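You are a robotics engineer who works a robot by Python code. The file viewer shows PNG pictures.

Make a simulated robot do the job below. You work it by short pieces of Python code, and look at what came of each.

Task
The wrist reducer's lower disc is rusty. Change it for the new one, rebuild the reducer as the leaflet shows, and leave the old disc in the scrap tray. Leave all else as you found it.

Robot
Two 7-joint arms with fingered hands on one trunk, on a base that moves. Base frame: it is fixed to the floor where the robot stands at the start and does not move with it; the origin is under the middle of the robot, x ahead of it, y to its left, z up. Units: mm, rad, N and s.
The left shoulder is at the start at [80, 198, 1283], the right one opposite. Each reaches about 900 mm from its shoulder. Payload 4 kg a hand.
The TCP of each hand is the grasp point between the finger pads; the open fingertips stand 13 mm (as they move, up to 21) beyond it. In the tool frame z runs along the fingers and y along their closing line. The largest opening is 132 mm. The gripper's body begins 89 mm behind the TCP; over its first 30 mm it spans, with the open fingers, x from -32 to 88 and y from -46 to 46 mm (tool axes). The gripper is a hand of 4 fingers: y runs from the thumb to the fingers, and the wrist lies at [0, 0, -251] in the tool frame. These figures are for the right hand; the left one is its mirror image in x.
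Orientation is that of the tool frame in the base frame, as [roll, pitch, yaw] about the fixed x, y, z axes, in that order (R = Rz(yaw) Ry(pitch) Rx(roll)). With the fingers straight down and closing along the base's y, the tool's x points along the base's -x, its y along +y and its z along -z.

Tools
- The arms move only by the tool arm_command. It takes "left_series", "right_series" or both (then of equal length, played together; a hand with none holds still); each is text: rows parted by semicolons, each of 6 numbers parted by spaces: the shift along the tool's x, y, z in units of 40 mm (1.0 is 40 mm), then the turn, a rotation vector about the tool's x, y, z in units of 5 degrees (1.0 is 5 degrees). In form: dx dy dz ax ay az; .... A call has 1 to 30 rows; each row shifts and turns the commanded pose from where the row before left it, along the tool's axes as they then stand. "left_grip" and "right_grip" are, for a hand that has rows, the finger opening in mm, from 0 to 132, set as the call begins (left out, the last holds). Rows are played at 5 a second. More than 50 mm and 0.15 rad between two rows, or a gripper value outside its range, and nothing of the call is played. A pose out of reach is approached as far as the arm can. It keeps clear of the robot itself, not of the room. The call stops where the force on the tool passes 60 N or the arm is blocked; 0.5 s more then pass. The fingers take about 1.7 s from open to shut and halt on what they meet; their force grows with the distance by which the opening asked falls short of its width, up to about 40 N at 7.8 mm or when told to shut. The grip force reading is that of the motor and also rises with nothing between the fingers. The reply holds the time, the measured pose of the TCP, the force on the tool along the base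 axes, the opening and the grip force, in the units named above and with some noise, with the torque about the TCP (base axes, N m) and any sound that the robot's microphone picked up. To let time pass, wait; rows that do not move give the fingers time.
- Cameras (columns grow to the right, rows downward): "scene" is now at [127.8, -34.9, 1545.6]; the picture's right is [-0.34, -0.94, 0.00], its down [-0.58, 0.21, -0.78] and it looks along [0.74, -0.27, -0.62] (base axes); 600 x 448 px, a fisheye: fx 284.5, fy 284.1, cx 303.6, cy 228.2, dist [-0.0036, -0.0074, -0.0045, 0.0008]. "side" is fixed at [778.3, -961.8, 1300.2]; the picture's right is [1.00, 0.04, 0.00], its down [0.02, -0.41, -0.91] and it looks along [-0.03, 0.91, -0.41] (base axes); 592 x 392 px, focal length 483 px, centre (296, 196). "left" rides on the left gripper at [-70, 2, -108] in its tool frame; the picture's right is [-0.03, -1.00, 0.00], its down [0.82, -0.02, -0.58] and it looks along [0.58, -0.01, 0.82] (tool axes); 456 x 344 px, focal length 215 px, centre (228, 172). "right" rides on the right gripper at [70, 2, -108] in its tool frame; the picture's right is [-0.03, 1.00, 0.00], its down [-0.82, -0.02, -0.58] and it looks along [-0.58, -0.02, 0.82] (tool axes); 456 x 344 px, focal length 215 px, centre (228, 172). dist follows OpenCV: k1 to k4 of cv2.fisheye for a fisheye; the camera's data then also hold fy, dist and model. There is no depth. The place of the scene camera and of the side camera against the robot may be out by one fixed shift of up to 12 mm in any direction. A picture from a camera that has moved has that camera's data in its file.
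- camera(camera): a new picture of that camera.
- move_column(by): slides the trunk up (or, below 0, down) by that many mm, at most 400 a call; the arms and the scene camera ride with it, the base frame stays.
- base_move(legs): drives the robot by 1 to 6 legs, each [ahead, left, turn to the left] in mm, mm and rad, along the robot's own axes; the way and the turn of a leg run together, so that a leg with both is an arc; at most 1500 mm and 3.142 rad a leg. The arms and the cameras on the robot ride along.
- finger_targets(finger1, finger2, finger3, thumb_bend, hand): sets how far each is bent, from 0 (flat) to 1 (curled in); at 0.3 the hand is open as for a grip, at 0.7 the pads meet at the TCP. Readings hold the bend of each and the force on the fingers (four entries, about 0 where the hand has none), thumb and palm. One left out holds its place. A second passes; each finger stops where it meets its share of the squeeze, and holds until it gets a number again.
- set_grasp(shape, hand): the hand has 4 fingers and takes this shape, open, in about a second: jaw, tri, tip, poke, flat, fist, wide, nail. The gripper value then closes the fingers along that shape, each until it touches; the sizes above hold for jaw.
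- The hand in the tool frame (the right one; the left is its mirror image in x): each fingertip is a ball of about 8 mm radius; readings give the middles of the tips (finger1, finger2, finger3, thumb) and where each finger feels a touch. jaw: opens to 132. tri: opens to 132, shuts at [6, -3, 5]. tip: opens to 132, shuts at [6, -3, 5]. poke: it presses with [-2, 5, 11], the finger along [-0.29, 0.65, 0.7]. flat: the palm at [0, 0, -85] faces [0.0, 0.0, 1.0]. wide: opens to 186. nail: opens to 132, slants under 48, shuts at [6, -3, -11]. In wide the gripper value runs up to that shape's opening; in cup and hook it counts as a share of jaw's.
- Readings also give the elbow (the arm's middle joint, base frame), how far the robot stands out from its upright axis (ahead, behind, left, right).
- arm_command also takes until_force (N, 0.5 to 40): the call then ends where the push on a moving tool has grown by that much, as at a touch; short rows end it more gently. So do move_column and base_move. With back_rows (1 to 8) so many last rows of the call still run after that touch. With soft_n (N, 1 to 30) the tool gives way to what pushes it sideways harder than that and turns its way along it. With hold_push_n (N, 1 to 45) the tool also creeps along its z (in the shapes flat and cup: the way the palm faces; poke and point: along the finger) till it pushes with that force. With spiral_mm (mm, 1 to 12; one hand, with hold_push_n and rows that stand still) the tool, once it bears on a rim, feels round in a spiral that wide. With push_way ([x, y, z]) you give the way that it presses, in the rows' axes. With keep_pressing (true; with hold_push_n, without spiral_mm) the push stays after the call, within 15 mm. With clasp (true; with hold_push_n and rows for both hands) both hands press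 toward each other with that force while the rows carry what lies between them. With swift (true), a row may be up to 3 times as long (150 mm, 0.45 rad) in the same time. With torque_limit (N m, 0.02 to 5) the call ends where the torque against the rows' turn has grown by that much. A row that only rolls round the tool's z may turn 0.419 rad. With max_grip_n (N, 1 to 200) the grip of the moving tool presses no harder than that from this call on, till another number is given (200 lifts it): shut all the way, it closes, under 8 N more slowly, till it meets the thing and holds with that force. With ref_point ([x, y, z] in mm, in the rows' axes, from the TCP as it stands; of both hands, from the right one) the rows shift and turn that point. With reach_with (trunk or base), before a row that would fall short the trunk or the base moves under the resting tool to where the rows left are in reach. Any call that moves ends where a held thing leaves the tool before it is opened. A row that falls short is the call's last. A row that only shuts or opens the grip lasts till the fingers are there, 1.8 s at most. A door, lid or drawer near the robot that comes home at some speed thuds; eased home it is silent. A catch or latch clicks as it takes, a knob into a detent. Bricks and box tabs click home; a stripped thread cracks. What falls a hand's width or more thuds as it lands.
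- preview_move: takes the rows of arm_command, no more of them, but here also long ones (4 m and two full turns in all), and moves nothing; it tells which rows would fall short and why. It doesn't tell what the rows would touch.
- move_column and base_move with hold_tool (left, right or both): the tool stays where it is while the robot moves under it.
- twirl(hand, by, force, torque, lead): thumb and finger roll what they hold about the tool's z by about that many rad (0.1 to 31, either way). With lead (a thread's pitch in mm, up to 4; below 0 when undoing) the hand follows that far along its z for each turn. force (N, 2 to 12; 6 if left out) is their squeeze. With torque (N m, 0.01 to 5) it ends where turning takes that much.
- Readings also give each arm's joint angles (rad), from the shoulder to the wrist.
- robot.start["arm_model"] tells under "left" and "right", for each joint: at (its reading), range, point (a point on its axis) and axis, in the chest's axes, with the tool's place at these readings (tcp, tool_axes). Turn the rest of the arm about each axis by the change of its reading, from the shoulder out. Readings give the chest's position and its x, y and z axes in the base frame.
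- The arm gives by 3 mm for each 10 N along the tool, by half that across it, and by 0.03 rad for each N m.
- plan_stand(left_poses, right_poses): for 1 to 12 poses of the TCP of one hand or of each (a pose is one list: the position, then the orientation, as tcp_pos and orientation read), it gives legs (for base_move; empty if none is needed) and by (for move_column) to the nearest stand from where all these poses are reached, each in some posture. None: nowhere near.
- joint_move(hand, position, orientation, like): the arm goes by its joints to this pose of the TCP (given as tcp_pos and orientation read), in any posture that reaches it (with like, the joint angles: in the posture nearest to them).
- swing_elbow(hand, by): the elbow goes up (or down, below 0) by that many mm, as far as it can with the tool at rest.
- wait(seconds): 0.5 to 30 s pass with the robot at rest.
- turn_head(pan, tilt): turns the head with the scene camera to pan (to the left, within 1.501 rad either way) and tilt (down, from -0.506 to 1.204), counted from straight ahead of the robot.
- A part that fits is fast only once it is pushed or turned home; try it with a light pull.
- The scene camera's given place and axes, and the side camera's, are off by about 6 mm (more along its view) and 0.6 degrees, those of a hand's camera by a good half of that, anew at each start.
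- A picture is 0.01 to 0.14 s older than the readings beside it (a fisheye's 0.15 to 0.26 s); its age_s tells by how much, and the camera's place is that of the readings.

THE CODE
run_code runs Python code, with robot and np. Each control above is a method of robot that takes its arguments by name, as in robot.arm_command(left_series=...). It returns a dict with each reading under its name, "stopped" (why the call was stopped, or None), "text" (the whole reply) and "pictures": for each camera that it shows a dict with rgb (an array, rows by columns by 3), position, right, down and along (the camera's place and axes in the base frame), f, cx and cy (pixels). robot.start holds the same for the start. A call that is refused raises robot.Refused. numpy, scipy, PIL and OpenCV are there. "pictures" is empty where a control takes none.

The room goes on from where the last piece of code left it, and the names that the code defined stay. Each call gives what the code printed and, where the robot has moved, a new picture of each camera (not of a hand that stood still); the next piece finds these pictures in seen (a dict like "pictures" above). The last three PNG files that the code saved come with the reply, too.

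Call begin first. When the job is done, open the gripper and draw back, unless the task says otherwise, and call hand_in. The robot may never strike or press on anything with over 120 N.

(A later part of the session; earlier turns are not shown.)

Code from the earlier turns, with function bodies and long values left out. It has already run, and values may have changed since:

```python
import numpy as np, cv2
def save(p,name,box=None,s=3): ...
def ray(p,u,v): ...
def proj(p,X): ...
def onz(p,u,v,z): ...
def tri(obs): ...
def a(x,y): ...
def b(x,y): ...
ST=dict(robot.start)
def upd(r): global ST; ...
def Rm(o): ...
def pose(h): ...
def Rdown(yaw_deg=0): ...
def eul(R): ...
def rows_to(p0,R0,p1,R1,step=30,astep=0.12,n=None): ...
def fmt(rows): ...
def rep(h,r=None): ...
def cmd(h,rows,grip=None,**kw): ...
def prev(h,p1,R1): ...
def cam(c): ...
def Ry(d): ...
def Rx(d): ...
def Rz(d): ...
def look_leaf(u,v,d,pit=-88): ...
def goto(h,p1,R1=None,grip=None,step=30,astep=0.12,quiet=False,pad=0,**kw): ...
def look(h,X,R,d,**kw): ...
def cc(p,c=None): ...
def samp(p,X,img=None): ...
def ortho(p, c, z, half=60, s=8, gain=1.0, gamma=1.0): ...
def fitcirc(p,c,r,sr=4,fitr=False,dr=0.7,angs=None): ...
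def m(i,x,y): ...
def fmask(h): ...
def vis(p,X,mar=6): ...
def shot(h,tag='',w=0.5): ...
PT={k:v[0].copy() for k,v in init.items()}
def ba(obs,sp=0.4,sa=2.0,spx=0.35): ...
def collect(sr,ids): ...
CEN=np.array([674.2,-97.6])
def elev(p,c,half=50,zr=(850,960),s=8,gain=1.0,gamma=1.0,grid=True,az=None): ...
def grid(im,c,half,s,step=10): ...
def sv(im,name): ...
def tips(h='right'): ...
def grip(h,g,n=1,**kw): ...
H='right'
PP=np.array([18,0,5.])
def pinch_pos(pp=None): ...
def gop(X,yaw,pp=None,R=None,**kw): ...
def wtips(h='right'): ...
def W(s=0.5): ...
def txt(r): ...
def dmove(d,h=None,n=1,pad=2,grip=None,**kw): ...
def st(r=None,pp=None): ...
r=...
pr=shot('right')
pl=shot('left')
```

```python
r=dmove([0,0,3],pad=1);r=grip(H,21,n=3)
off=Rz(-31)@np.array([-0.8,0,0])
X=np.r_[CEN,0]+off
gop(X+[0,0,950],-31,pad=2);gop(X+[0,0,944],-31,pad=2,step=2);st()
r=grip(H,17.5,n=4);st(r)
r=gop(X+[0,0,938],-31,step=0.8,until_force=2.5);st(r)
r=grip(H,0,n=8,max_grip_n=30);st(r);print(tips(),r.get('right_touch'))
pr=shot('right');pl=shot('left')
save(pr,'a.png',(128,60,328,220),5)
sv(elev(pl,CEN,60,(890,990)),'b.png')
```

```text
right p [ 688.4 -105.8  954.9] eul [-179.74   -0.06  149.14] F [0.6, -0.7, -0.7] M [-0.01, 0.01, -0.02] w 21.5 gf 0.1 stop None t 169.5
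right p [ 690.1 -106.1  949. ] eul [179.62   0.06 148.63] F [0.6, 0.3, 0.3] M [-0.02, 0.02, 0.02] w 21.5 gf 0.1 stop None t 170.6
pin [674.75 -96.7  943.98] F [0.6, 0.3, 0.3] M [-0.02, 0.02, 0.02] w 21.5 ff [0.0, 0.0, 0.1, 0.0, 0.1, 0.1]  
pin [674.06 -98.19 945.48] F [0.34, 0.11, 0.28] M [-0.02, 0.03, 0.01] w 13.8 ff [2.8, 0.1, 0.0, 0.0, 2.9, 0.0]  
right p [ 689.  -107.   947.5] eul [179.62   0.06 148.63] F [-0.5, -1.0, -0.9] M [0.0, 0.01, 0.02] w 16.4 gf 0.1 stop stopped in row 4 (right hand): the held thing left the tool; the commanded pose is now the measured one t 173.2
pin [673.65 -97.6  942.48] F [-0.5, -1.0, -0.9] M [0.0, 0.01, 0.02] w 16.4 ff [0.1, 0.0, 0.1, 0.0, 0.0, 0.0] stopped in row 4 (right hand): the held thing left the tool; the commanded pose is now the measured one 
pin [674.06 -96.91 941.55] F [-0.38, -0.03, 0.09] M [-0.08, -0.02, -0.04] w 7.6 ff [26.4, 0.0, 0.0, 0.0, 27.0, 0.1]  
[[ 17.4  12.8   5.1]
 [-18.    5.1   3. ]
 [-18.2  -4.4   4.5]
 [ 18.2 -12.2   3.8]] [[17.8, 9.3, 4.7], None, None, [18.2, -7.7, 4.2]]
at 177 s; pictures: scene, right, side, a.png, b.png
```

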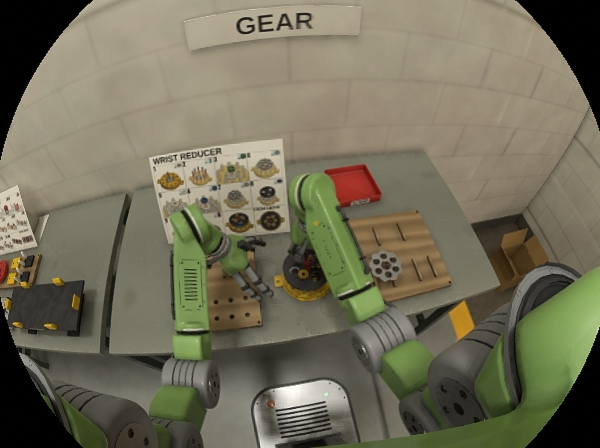

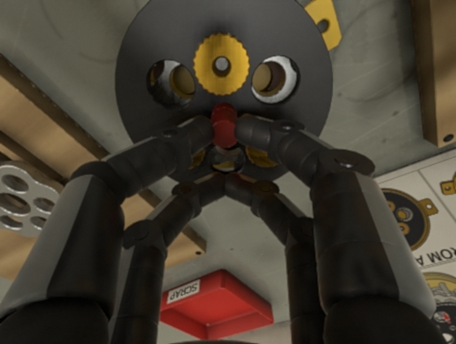

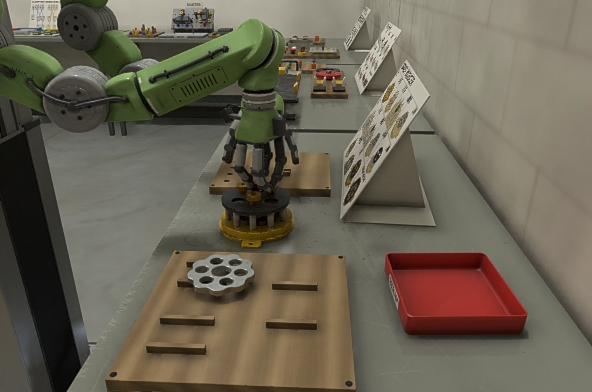

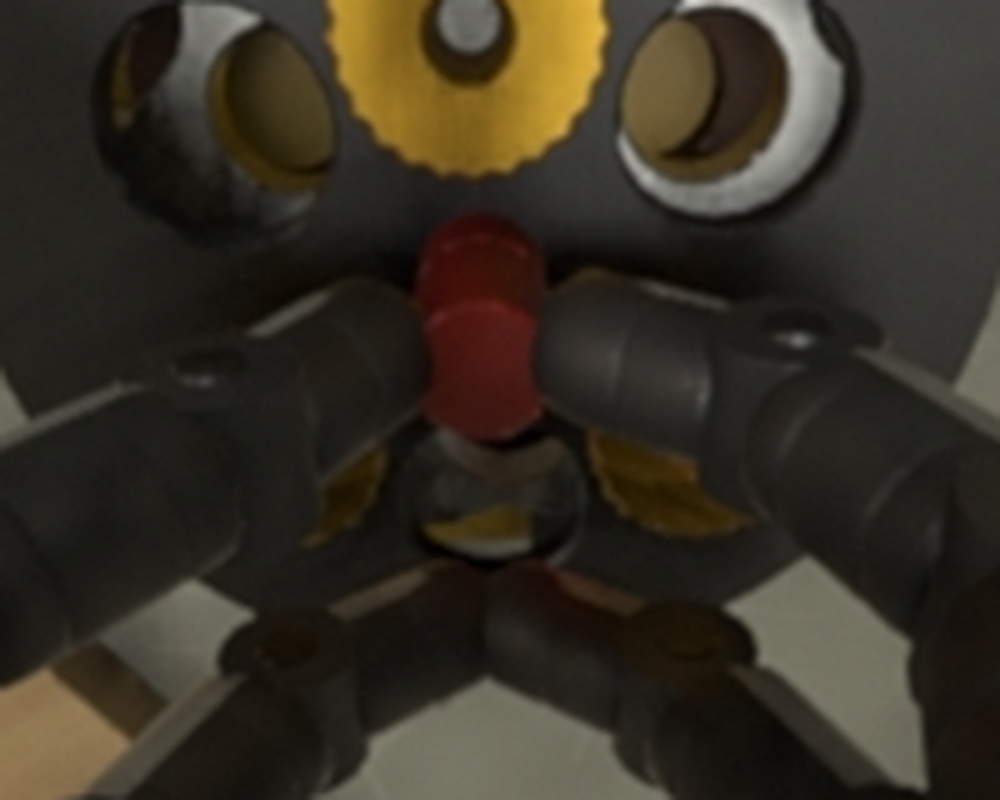

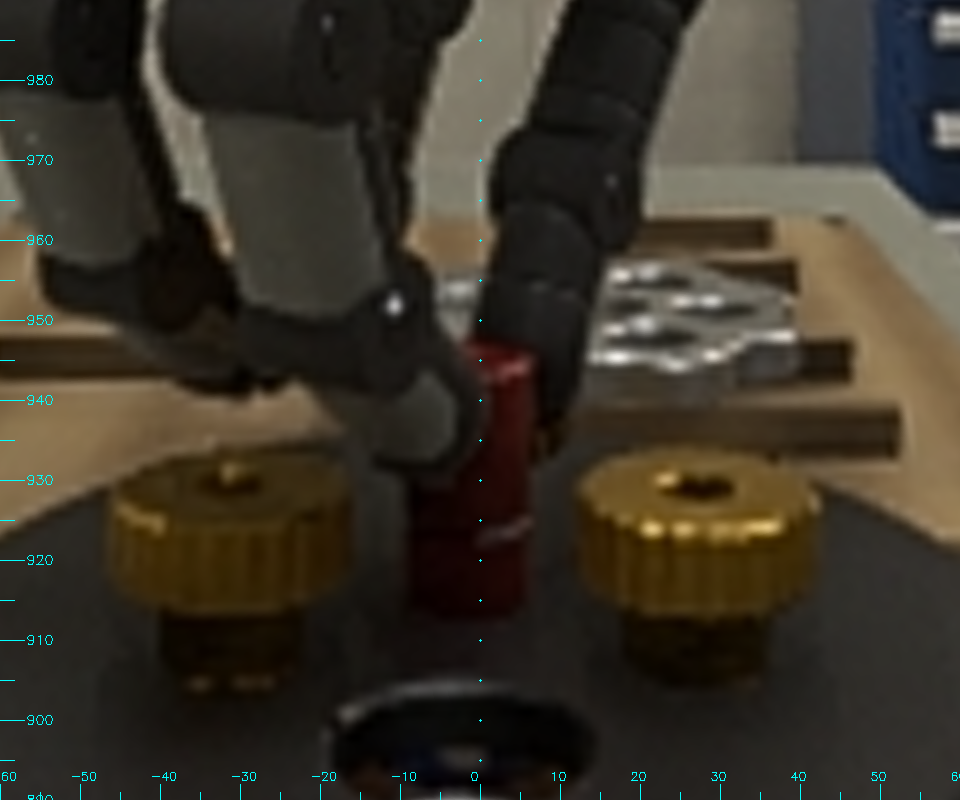

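```python
for i in range(6):
    r=dmove([0,0,1.0],pad=2);st(r);print(r.get('right_touch'))
    if r['right_mean force'][2]<-15 or r['stopped']: break
pr=shot('right');pl=shot('left')
save(pr,'a.png',(128,60,328,220),5)
sv(elev(pl,CEN,60,(890,990)),'b.png')
```

```text
pin [674.09 -96.98 941.81] F [-0.52, 1.06, -4.0] M [-0.04, -0.07, 0.05] w 7.1 ff [26.7, 0.0, 0.1, 0.1, 27.3, 0.1]  
[[18.1, 9.8, 5.2], None, None, [18.1, -7.3, 4.6]]
pin [673.78 -99.28 944.95] F [0.03, 0.34, 0.06] M [0.03, -0.02, -0.01] w 7.4 ff [28.3, 0.0, 0.1, 0.0, 27.3, 0.0]  ['heard: pop']
[[18.1, 9.6, 4.7], None, None, [18.0, -6.9, 3.8]]
pin [673.77 -98.99 945.15] F [-0.33, 0.6, 0.07] M [0.02, 0.02, 0.0] w 7.4 ff [27.8, 0.1, 0.1, 0.0, 27.7, 0.0]  
[[17.3, 8.8, 4.1], None, None, [17.6, -6.5, 3.9]]
pin [672.97 -98.79 946.25] F [0.12, 0.53, -0.75] M [0.02, 0.01, 0.02] w 7.4 ff [27.9, 0.0, 0.0, 0.0, 27.5, 0.1]  
[[18.3, 8.5, 3.9], None, None, [18.1, -7.1, 4.1]]
pin [673.37 -98.59 948.05] F [0.01, -0.13, -0.32] M [0.04, 0.0, 0.03] w 7.4 ff [27.7, 0.1, 0.0, 0.0, 27.8, 0.0]  
[[18.0, 8.7, 5.5], None, None, [17.8, -7.2, 3.2]]
pin [673.38 -98.88 948.35] F [0.1, 0.71, -0.08] M [0.0, -0.02, 0.02] w 7.4 ff [28.0, 0.1, 0.0, 0.0, 27.3, 0.0]  
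[[17.3, 8.5, 4.9], None, None, [18.1, -7.2, 4.3]]
at 184 s; pictures: scene, right, side, a.png, b.png
```

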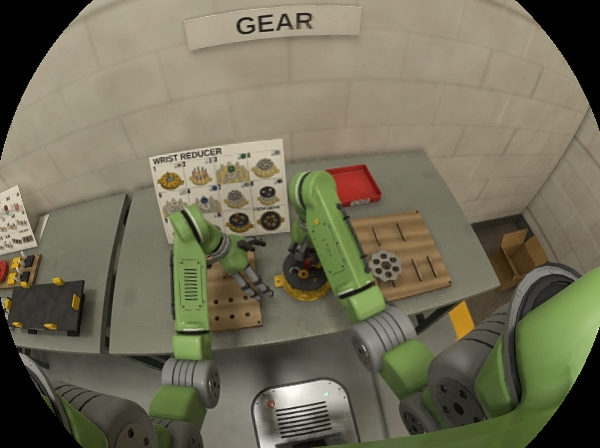

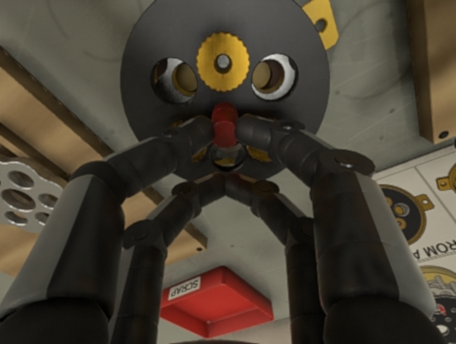

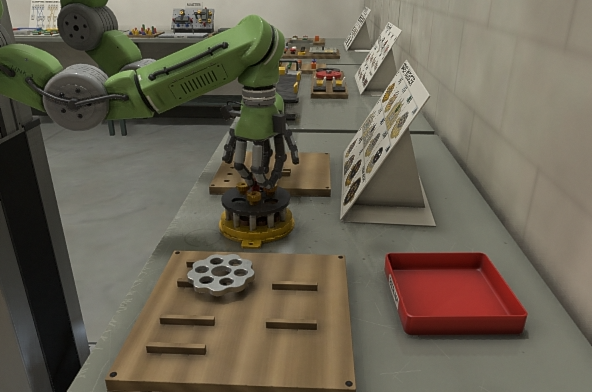

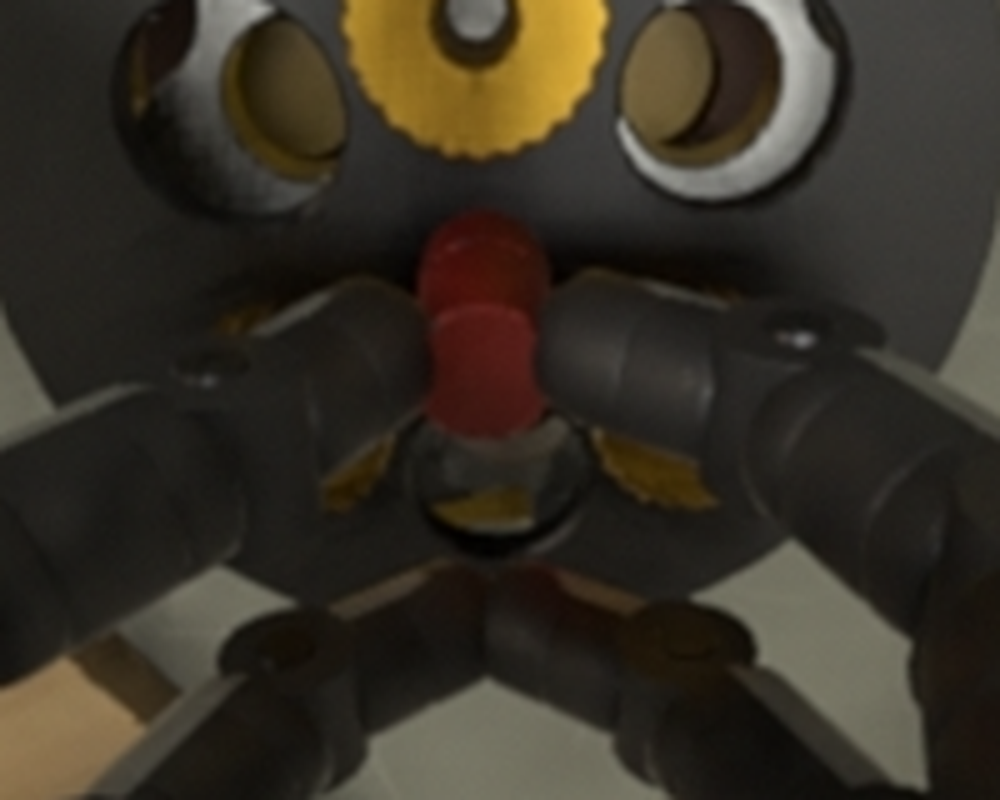

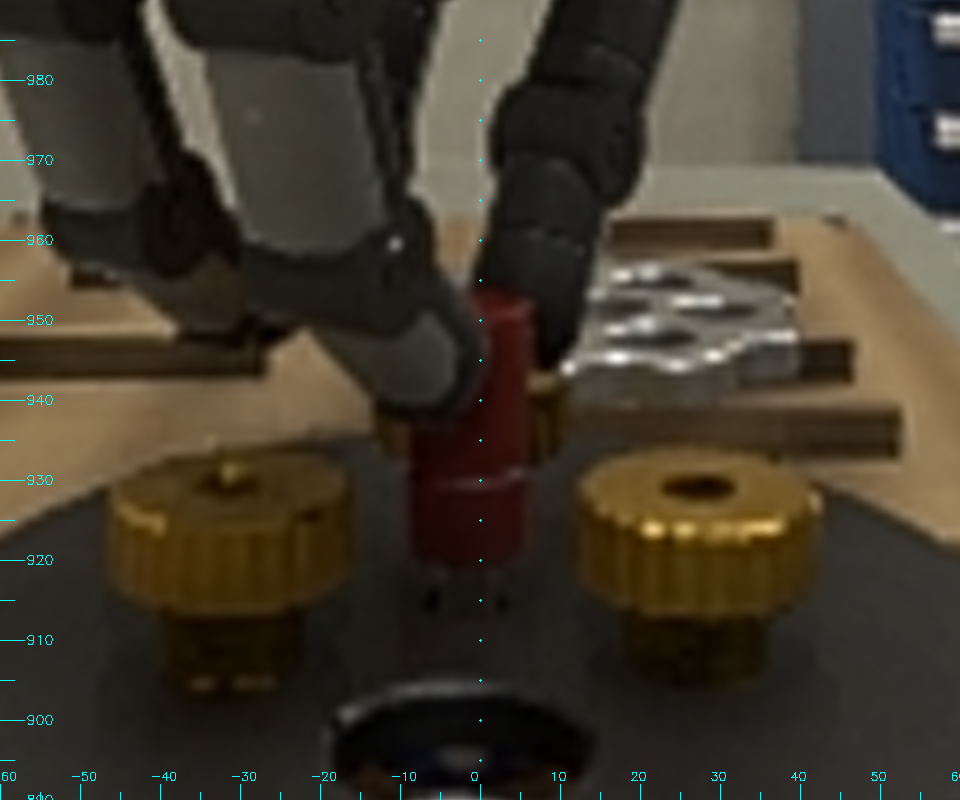

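```python
r=dmove([0,0,14],n=5,pad=0);st(r)
r=dmove([0,0,25],n=2,pad=1);st(r)
pl=shot('left');sv(elev(pl,CEN,60,(890,1000),gamma=.7),'b.png')
gop([810,-275,975],-31)
gop([810,-275,905],-31,pad=1)
pr=shot('right');save(pr,'a.png',(78,20,378,260),4)
```

```text
pin [673.18 -99.09 962.51] F [-0.1, 0.7, 0.7] M [0.0, 0.03, 0.0] w 7.5 ff [21.1, 0.0, 0.0, 0.1, 21.2, 0.1]  
pin [673.07 -98.19 987.85] F [-0.2, 0.9, 0.4] M [-0.03, 0.0, 0.01] w 6.7 ff [12.2, 0.0, 0.1, 0.1, 12.2, 0.1]  
right p [ 826.9 -285.1  980.4] eul [179.79  -0.17 149.03] F [0.4, 0.6, 0.7] M [-0.03, -0.02, 0.0] w 7.9 gf 13.5 stop None t 188.9
right p [ 824.5 -283.4  909.2] eul [-179.79    0.23  149.03] F [0.3, -0.2, 1.1] M [0.05, 0.01, 0.03] w 7.3 gf 13.3 stop None t 190.1
at 191 s; pictures: scene, right, side, b.png, a.png
```

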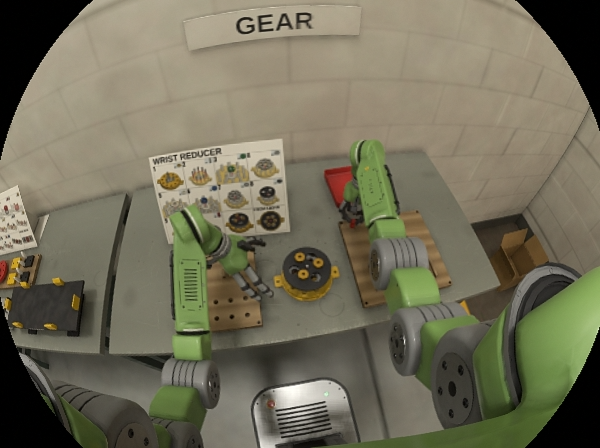

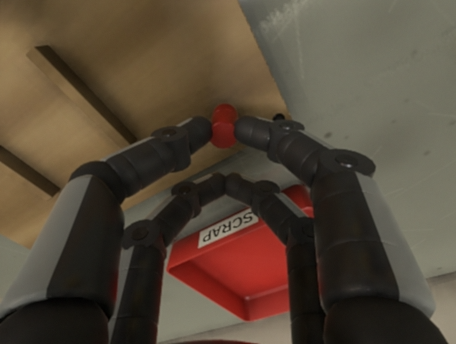

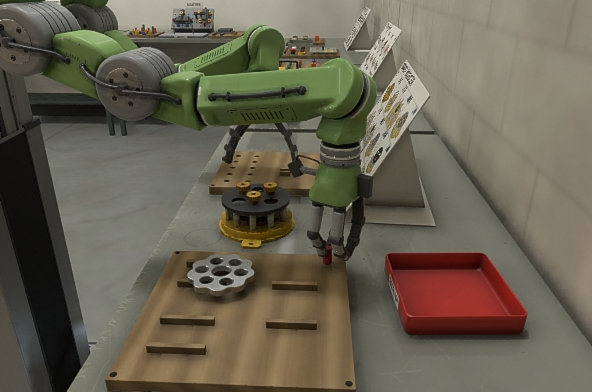

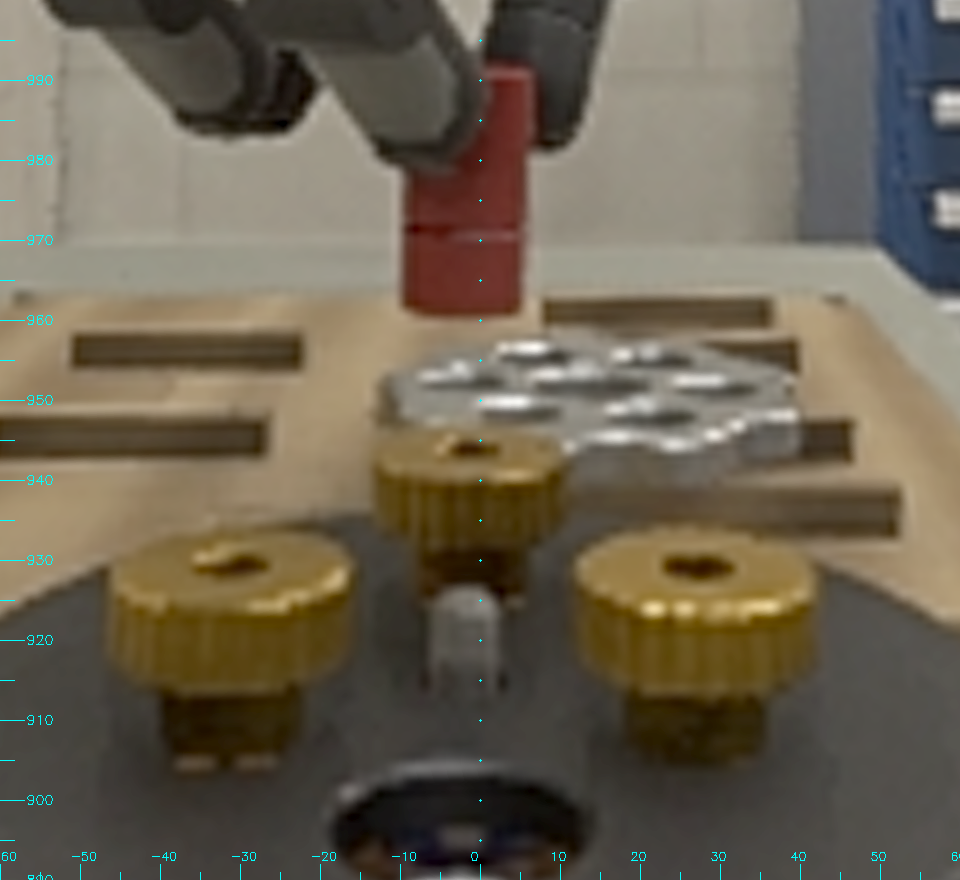

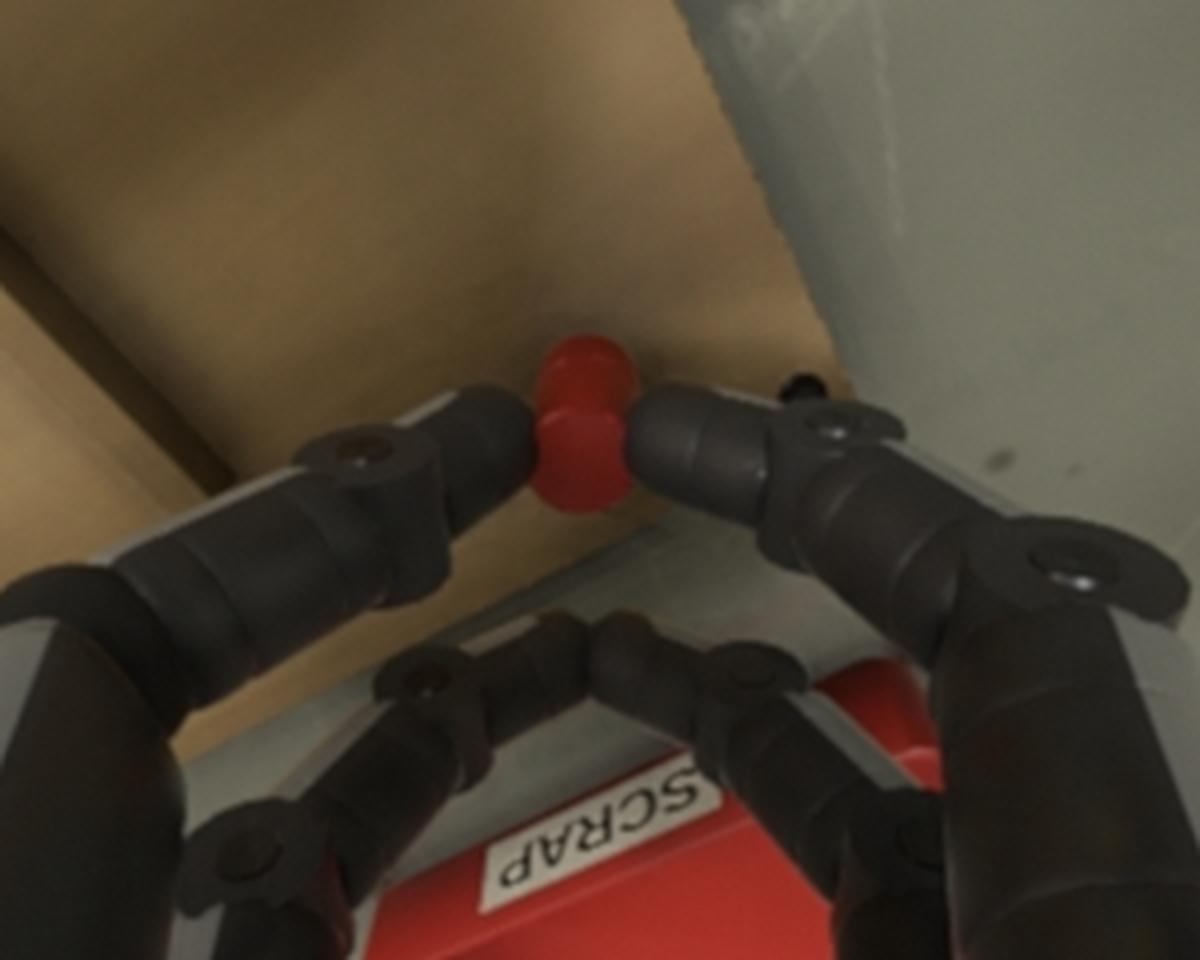

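```python
r=gop([810,-275,893],-31,step=1.0,until_force=2);st(r)
r=W();st(r)
CAPZ=pinch_pos()[2]
r=grip(H,26,n=5);st(r)
pr=shot('right');save(pr,'a.png',(128,60,328,220),5)
r=dmove([0,0,40],n=4,pad=0);st(r)
pr=shot('right');print(fitcirc(pr,[810,-275,900.3],8,fitr=True))
```

```text
right p [ 824.7 -284.8  902.9] eul [-179.79    0.23  149.03] F [0.1, 0.7, 0.7] M [0.03, 0.02, 0.01] w 6.8 gf 16.5 stop stopped in row 11 (right hand): the force on the tool changed by as much as was asked; the commanded pose now lies on the row's line, as far along as the tool got t 193.2
pin [ 809.27 -275.56  897.83] F [0.1, 0.7, 0.7] M [0.03, 0.02, 0.01] w 6.8 ff [15.0, 0.0, 0.0, 0.1, 15.3, 0.1] stopped in row 11 (right hand): the force on the tool changed by as much as was asked; the commanded pose now lies on the row's line, as far along as the tool got 
pin [ 808.97 -275.46  897.83] F [0.22, -0.19, 0.92] M [0.02, 0.03, 0.0] w 6.9 ff [12.6, 0.1, 0.0, 0.0, 13.5, 0.1]  
pin [ 809.08 -275.46  897.53] F [-0.22, 0.02, 0.54] M [-0.02, 0.02, -0.01] w 27.1 ff [0.0, 0.1, 0.1, 0.0, 0.0, 0.0]  
pin [ 810.55 -276.22  935.59] F [-0.3, 0.1, 1.0] M [0.01, 0.02, 0.03] w 27.1 ff [0.0, 0.0, 0.1, 0.1, 0.0, 0.0]  
(array([ 811.54, -275.91,  900.3 ]), np.float64(7.8479471390266315), np.float64(1.341559888886528))
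at 198 s; pictures: scene, right, side, a.png
```

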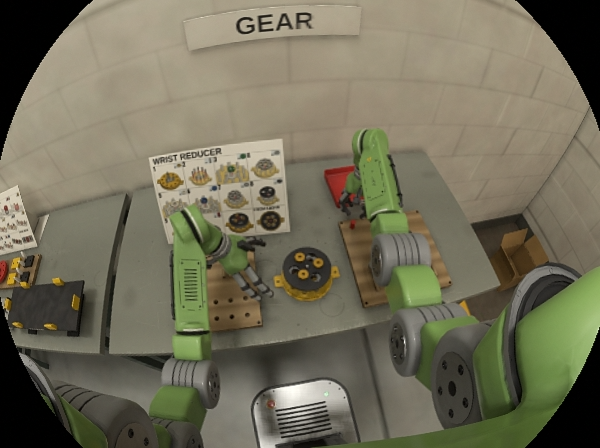

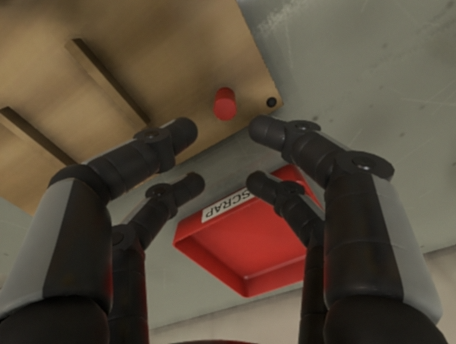

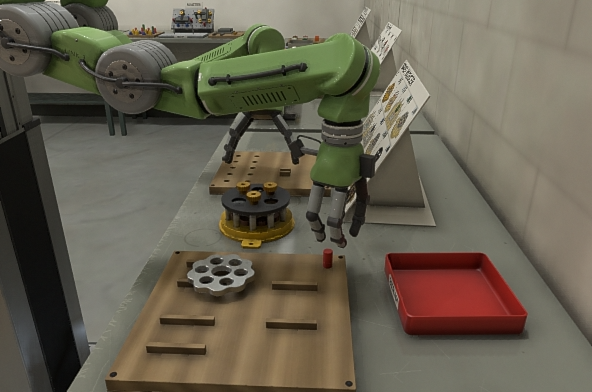

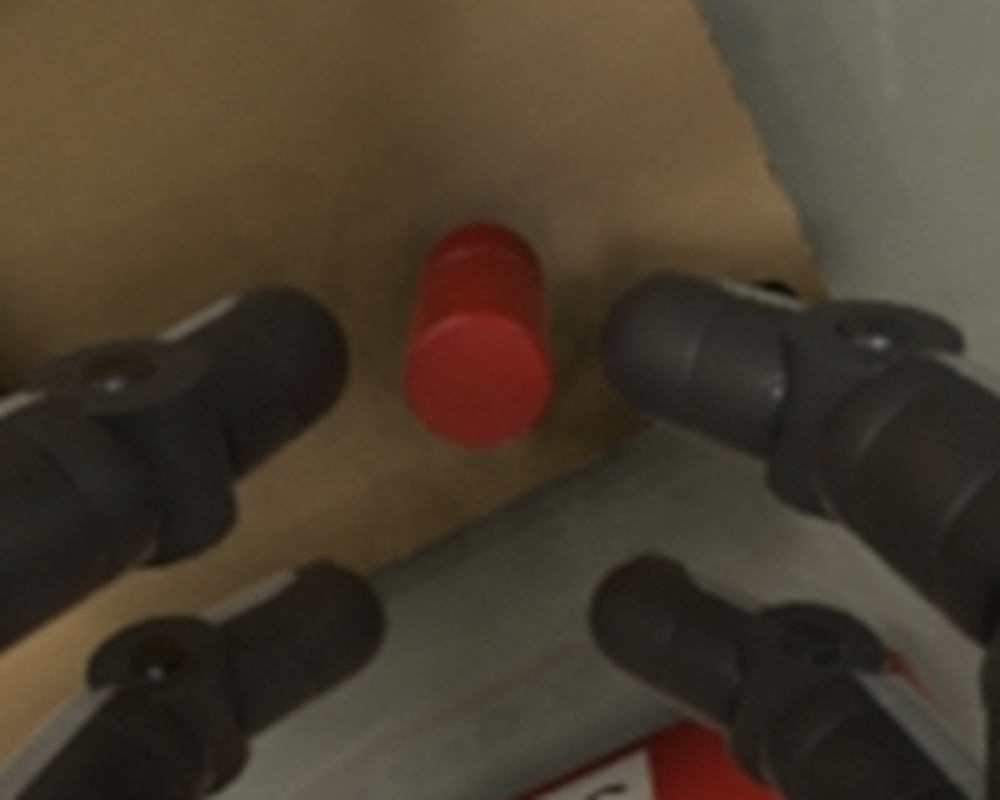

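```python
CAP=np.array([811.2,-275.8])
NUT={k:PT['n'+k][:2].copy() for k in 'ABC'}
gop([780,-240,975],-31,grip=40)
gop([*NUT['A'],965],-90)
gop([*NUT['A'],945],-90,pad=1)
pr=shot('right');pl=shot('left')
for k in 'ABC': print(k,fitcirc(pr,PT['n'+k],4.15,sr=2)[0]-PT['n'+k],fitcirc(pl,PT['n'+k],4.15,sr=2)[0]-PT['n'+k])
st()
save(pr,'a.png',(128,0,328,200),5)
sv(elev(pl,NUT['A'],60,(890,990)),'b.png')
```

```text
right p [ 795.3 -248.2  981.2] eul [-179.97    0.06  148.97] F [0.6, 0.0, -0.9] M [-0.03, -0.02, -0.06] w 41.0 gf 0.0 stop None t 199.0
right p [ 670.4 -145.8  970. ] eul [179.97   0.11  90.18] F [-0.1, 0.3, 0.0] M [0.03, 0.03, -0.02] w 41.0 gf 0.1 stop None t 201.3
right p [ 674.3 -146.3  950.3] eul [-179.85    0.06   89.67] F [-0.5, 0.3, 0.8] M [-0.04, -0.03, 0.02] w 41.0 gf 0.0 stop None t 202.0
A [0.51 0.05 0.  ] [ 1.37 -5.1   0.  ]
B [0.04 0.39 0.  ] [-0.09 -2.05  0.  ]
C [1.43 0.06 0.  ] [ 1.06 -2.41  0.  ]
pin [ 674.3  -128.31  945.48] F [0.6, -0.9, 0.1] M [0.01, 0.01, 0.02] w 41.0 ff [0.0, 0.1, 0.0, 0.1, 0.0, 0.1]
at 203 s; pictures: scene, right, side, a.png, b.png
```

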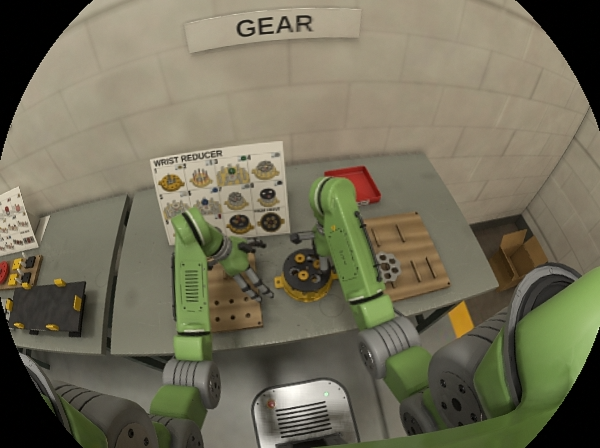

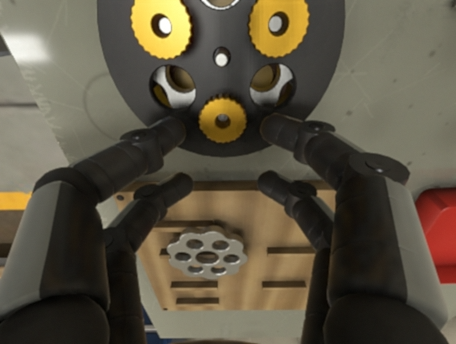

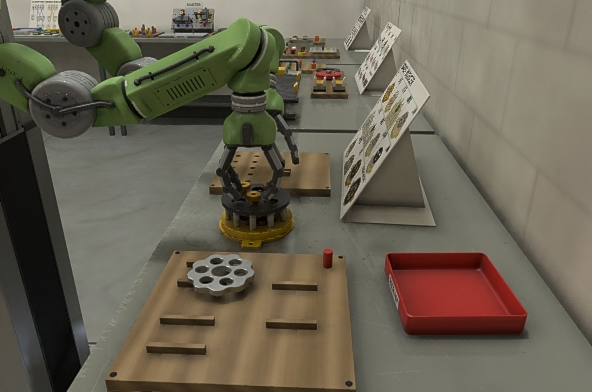

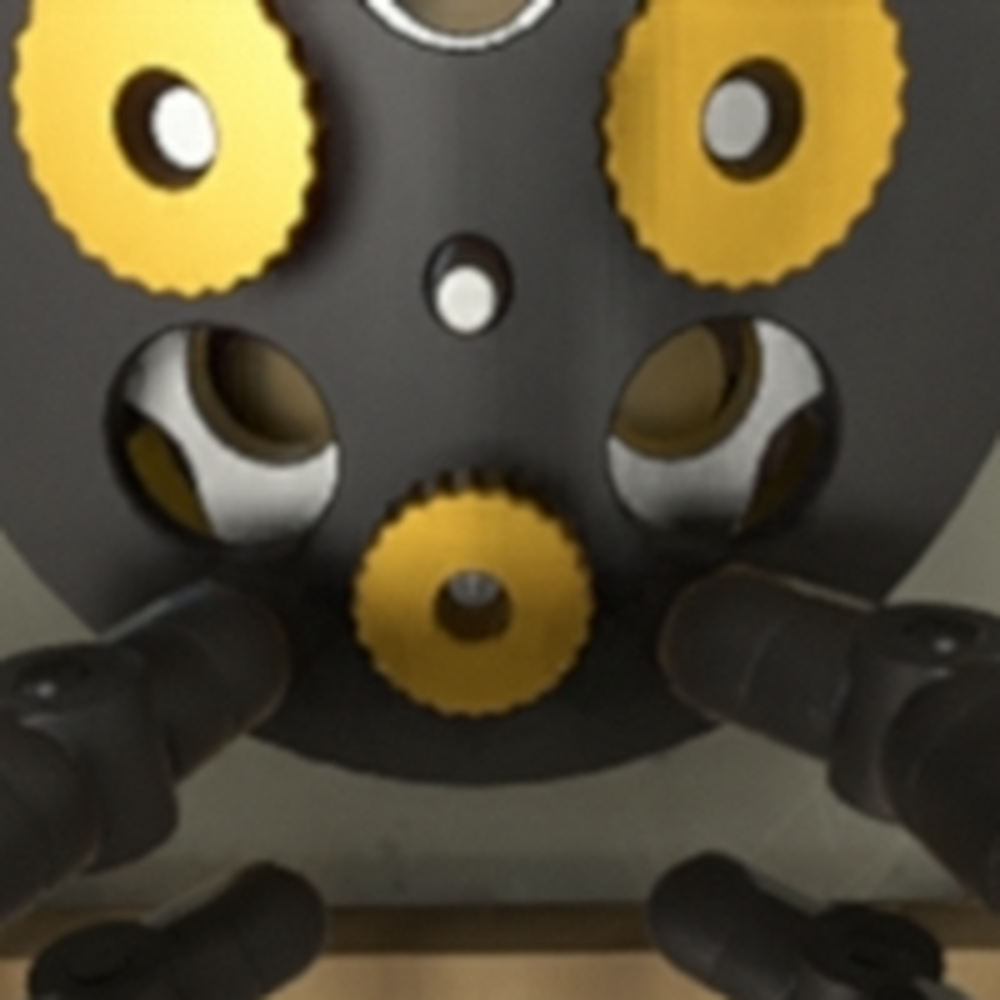

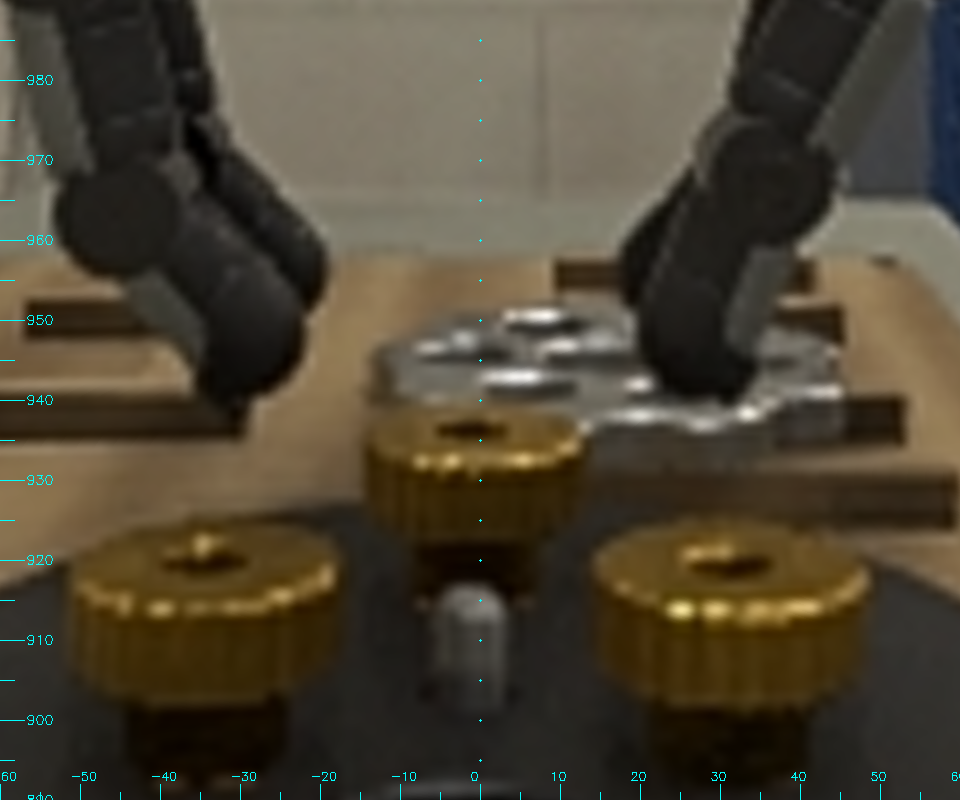

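```python
r=gop([*NUT['A'],930],-90,step=4,until_force=4);st(r)
r=grip(H,0,n=8,max_grip_n=25);st(r);print(tips(),r.get('right_touch'))
for i in range(5):
    r=dmove([0,0,0.8],pad=2);st(r)
    if r['right_mean force'][2]<-9 or r['stopped']: break
pr=shot('right');pl=shot('left')
save(pr,'a.png',(128,20,328,200),5)
sv(elev(pl,NUT['A'],60,(890,990)),'b.png')
```

```text
right p [ 674.8 -146.9  935.2] eul [-179.91   -0.46   90.07] F [-0.6, -0.1, -0.1] M [0.0, 0.03, 0.01] w 41.0 gf 0.0 stop None t 204.2
pin [ 674.77 -128.86  930.34] F [-0.6, -0.1, -0.1] M [0.0, 0.03, 0.01] w 41.0 ff [0.0, 0.0, 0.0, 0.0, 0.1, 0.0]  
pin [ 674.67 -129.39  929.75] F [-0.03, -0.26, 0.12] M [0.0, -0.02, -0.03] w 15.6 ff [22.1, 0.1, 0.0, 0.0, 21.8, 0.0]  
[[ 18.4  17.7   4.6]
 [-18.4   5.2   3.9]
 [-17.4  -4.8   4.6]
 [ 18.  -18.8   4.7]] [[19.1, 12.7, 5.3], None, None, [19.3, -14.8, 3.2]]
pin [ 674.71 -129.08  929.97] F [-0.77, -2.17, -1.47] M [-0.08, 0.0, -0.02] w 15.6 ff [21.7, 0.0, 0.1, 0.0, 22.4, 0.0]  
pin [ 674.81 -128.99  930.05] F [-0.96, -2.45, -2.0] M [-0.09, -0.04, 0.03] w 15.6 ff [21.6, 0.0, 0.0, 0.1, 22.7, 0.0]  
pin [ 674.81 -128.99  930.25] F [-0.99, -1.88, -3.63] M [-0.1, -0.02, 0.01] w 15.6 ff [21.7, 0.0, 0.1, 0.1, 22.4, 0.1]  
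pin [ 674.99 -129.09  930.54] F [-2.23, -2.0, -5.14] M [-0.14, -0.02, 0.05] w 15.6 ff [21.2, 0.1, 0.0, 0.1, 23.2, 0.0]  
pin [ 676.02 -129.39  931.74] F [-0.82, -2.62, -7.82] M [-0.21, -0.01, 0.07] w 15.5 ff [21.6, 0.1, 0.0, 0.0, 22.0, 0.0]
at 212 s; pictures: scene, right, side, a.png, b.png
```

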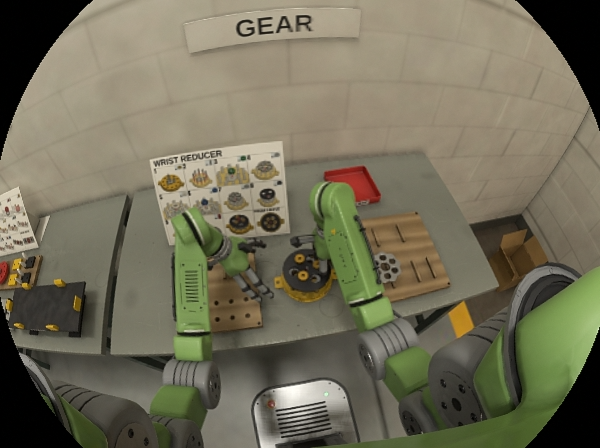

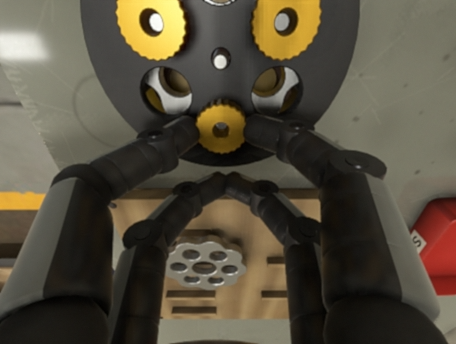

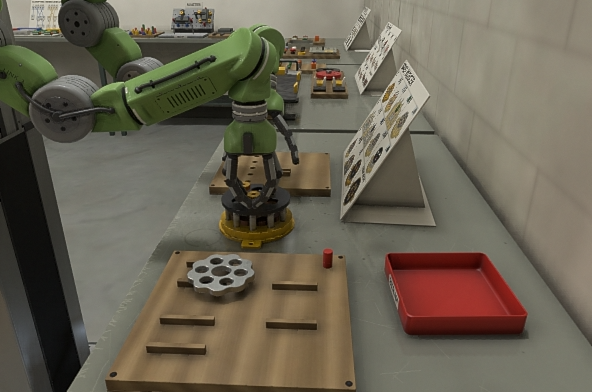

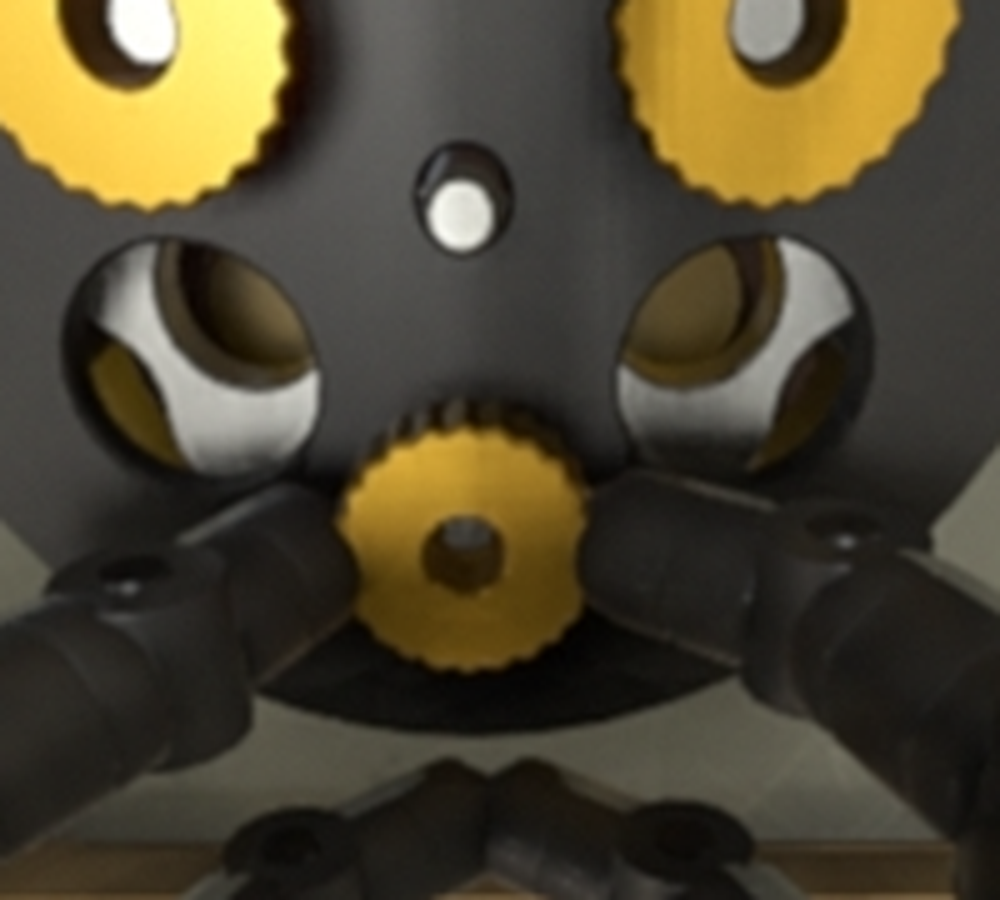

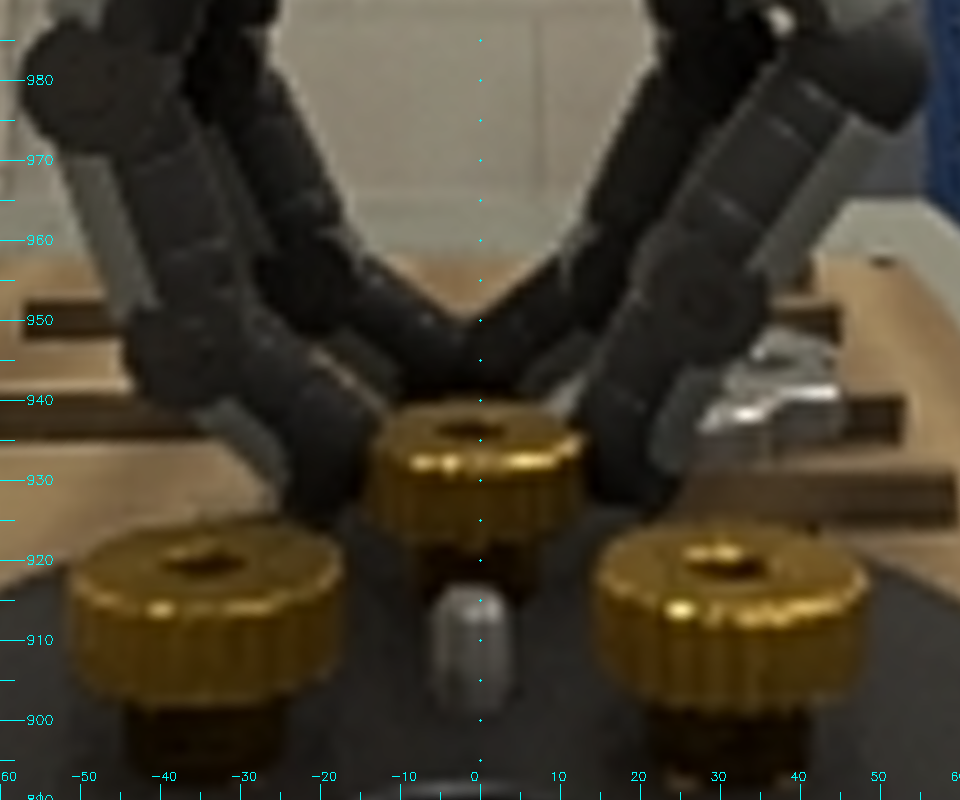

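```python
r=dmove([0,0,-3.2],n=2,pad=2);st(r)
def mz_about(pp=None):
    p,R=pose(H);F=np.array(ST[H+'_ft_force']);M=np.array(ST[H+'_moment'])
    return (M-np.cross(R@(PP if pp is None else pp)/1000,F))
def turn(deg,n,lead=0,pad=0,pp=None,**kw):
    # +deg = anticlockwise seen from above; rises by lead per turn
    row=np.array([0,0,-lead*deg/360/n/40,0,0,-deg/n/5])
    return cmd(H,[row]*n+[np.zeros(6)]*pad,ref_point=list(map(float,PP if pp is None else pp)),**kw)
def yaw():
    R=pose(H)[1];return np.degrees(np.arctan2(-R[1,0],-R[0,0]))
for i in range(6):
    r=turn(8,2,pad=1,torque_limit=0.6);st(r);print(round(yaw(),1),mz_about())
    if r['stopped']:break
pr=shot('right');pl=shot('left')
save(pr,'a.png',(128,20,328,200),5)
sv(elev(pl,NUT['A'],60,(890,990)),'b.png')
```

```text
pin [ 676.05 -129.89  931.25] F [-1.95, -3.1, -4.34] M [-0.12, 0.02, 0.07] w 15.4 ff [21.5, 0.0, 0.1, 0.0, 24.0, 0.1]  
pin [ 675.01 -128.87  931.6 ] F [-1.0, -2.4, -3.0] M [-0.1, 0.0, 0.01] w 15.3 ff [22.2, 0.0, 0.1, 0.0, 24.1, 0.0]  
-82.1 [-0.03  0.   -0.01]
pin [ 675.33 -129.68  931.07] F [-2.5, -1.5, 0.6] M [-0.06, 0.0, -0.01] w 15.4 ff [22.4, 0.1, 0.1, 0.1, 24.4, 0.0]  
-74.0 [-0.06 -0.02 -0.06]
pin [ 675.48 -128.76  930.2 ] F [-2.6, -2.2, -1.2] M [-0.08, 0.01, 0.03] w 15.4 ff [22.0, 0.1, 0.1, 0.1, 24.7, 0.1]  
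-66.1 [-0.05  0.01 -0.03]
pin [ 675.27 -129.52  930.54] F [-0.5, -1.3, -0.1] M [-0.06, -0.02, -0.01] w 15.3 ff [22.8, 0.0, 0.0, 0.1, 24.2, 0.1]  
-58.0 [-0.05 -0.02 -0.03]
pin [ 674.56 -129.38  930.42] F [0.0, -0.9, -0.1] M [-0.04, 0.01, -0.02] w 15.3 ff [23.1, 0.1, 0.0, 0.0, 23.5, 0.0]  
-50.1 [-0.03  0.01 -0.03]
pin [ 674.68 -127.89  929.75] F [1.2, -0.6, -2.6] M [-0.04, -0.07, -0.07] w 15.3 ff [23.3, 0.1, 0.1, 0.0, 22.7, 0.0]  
-41.8 [-0.01 -0.03 -0.06]
at 219 s; pictures: scene, right, side, a.png, b.png
```

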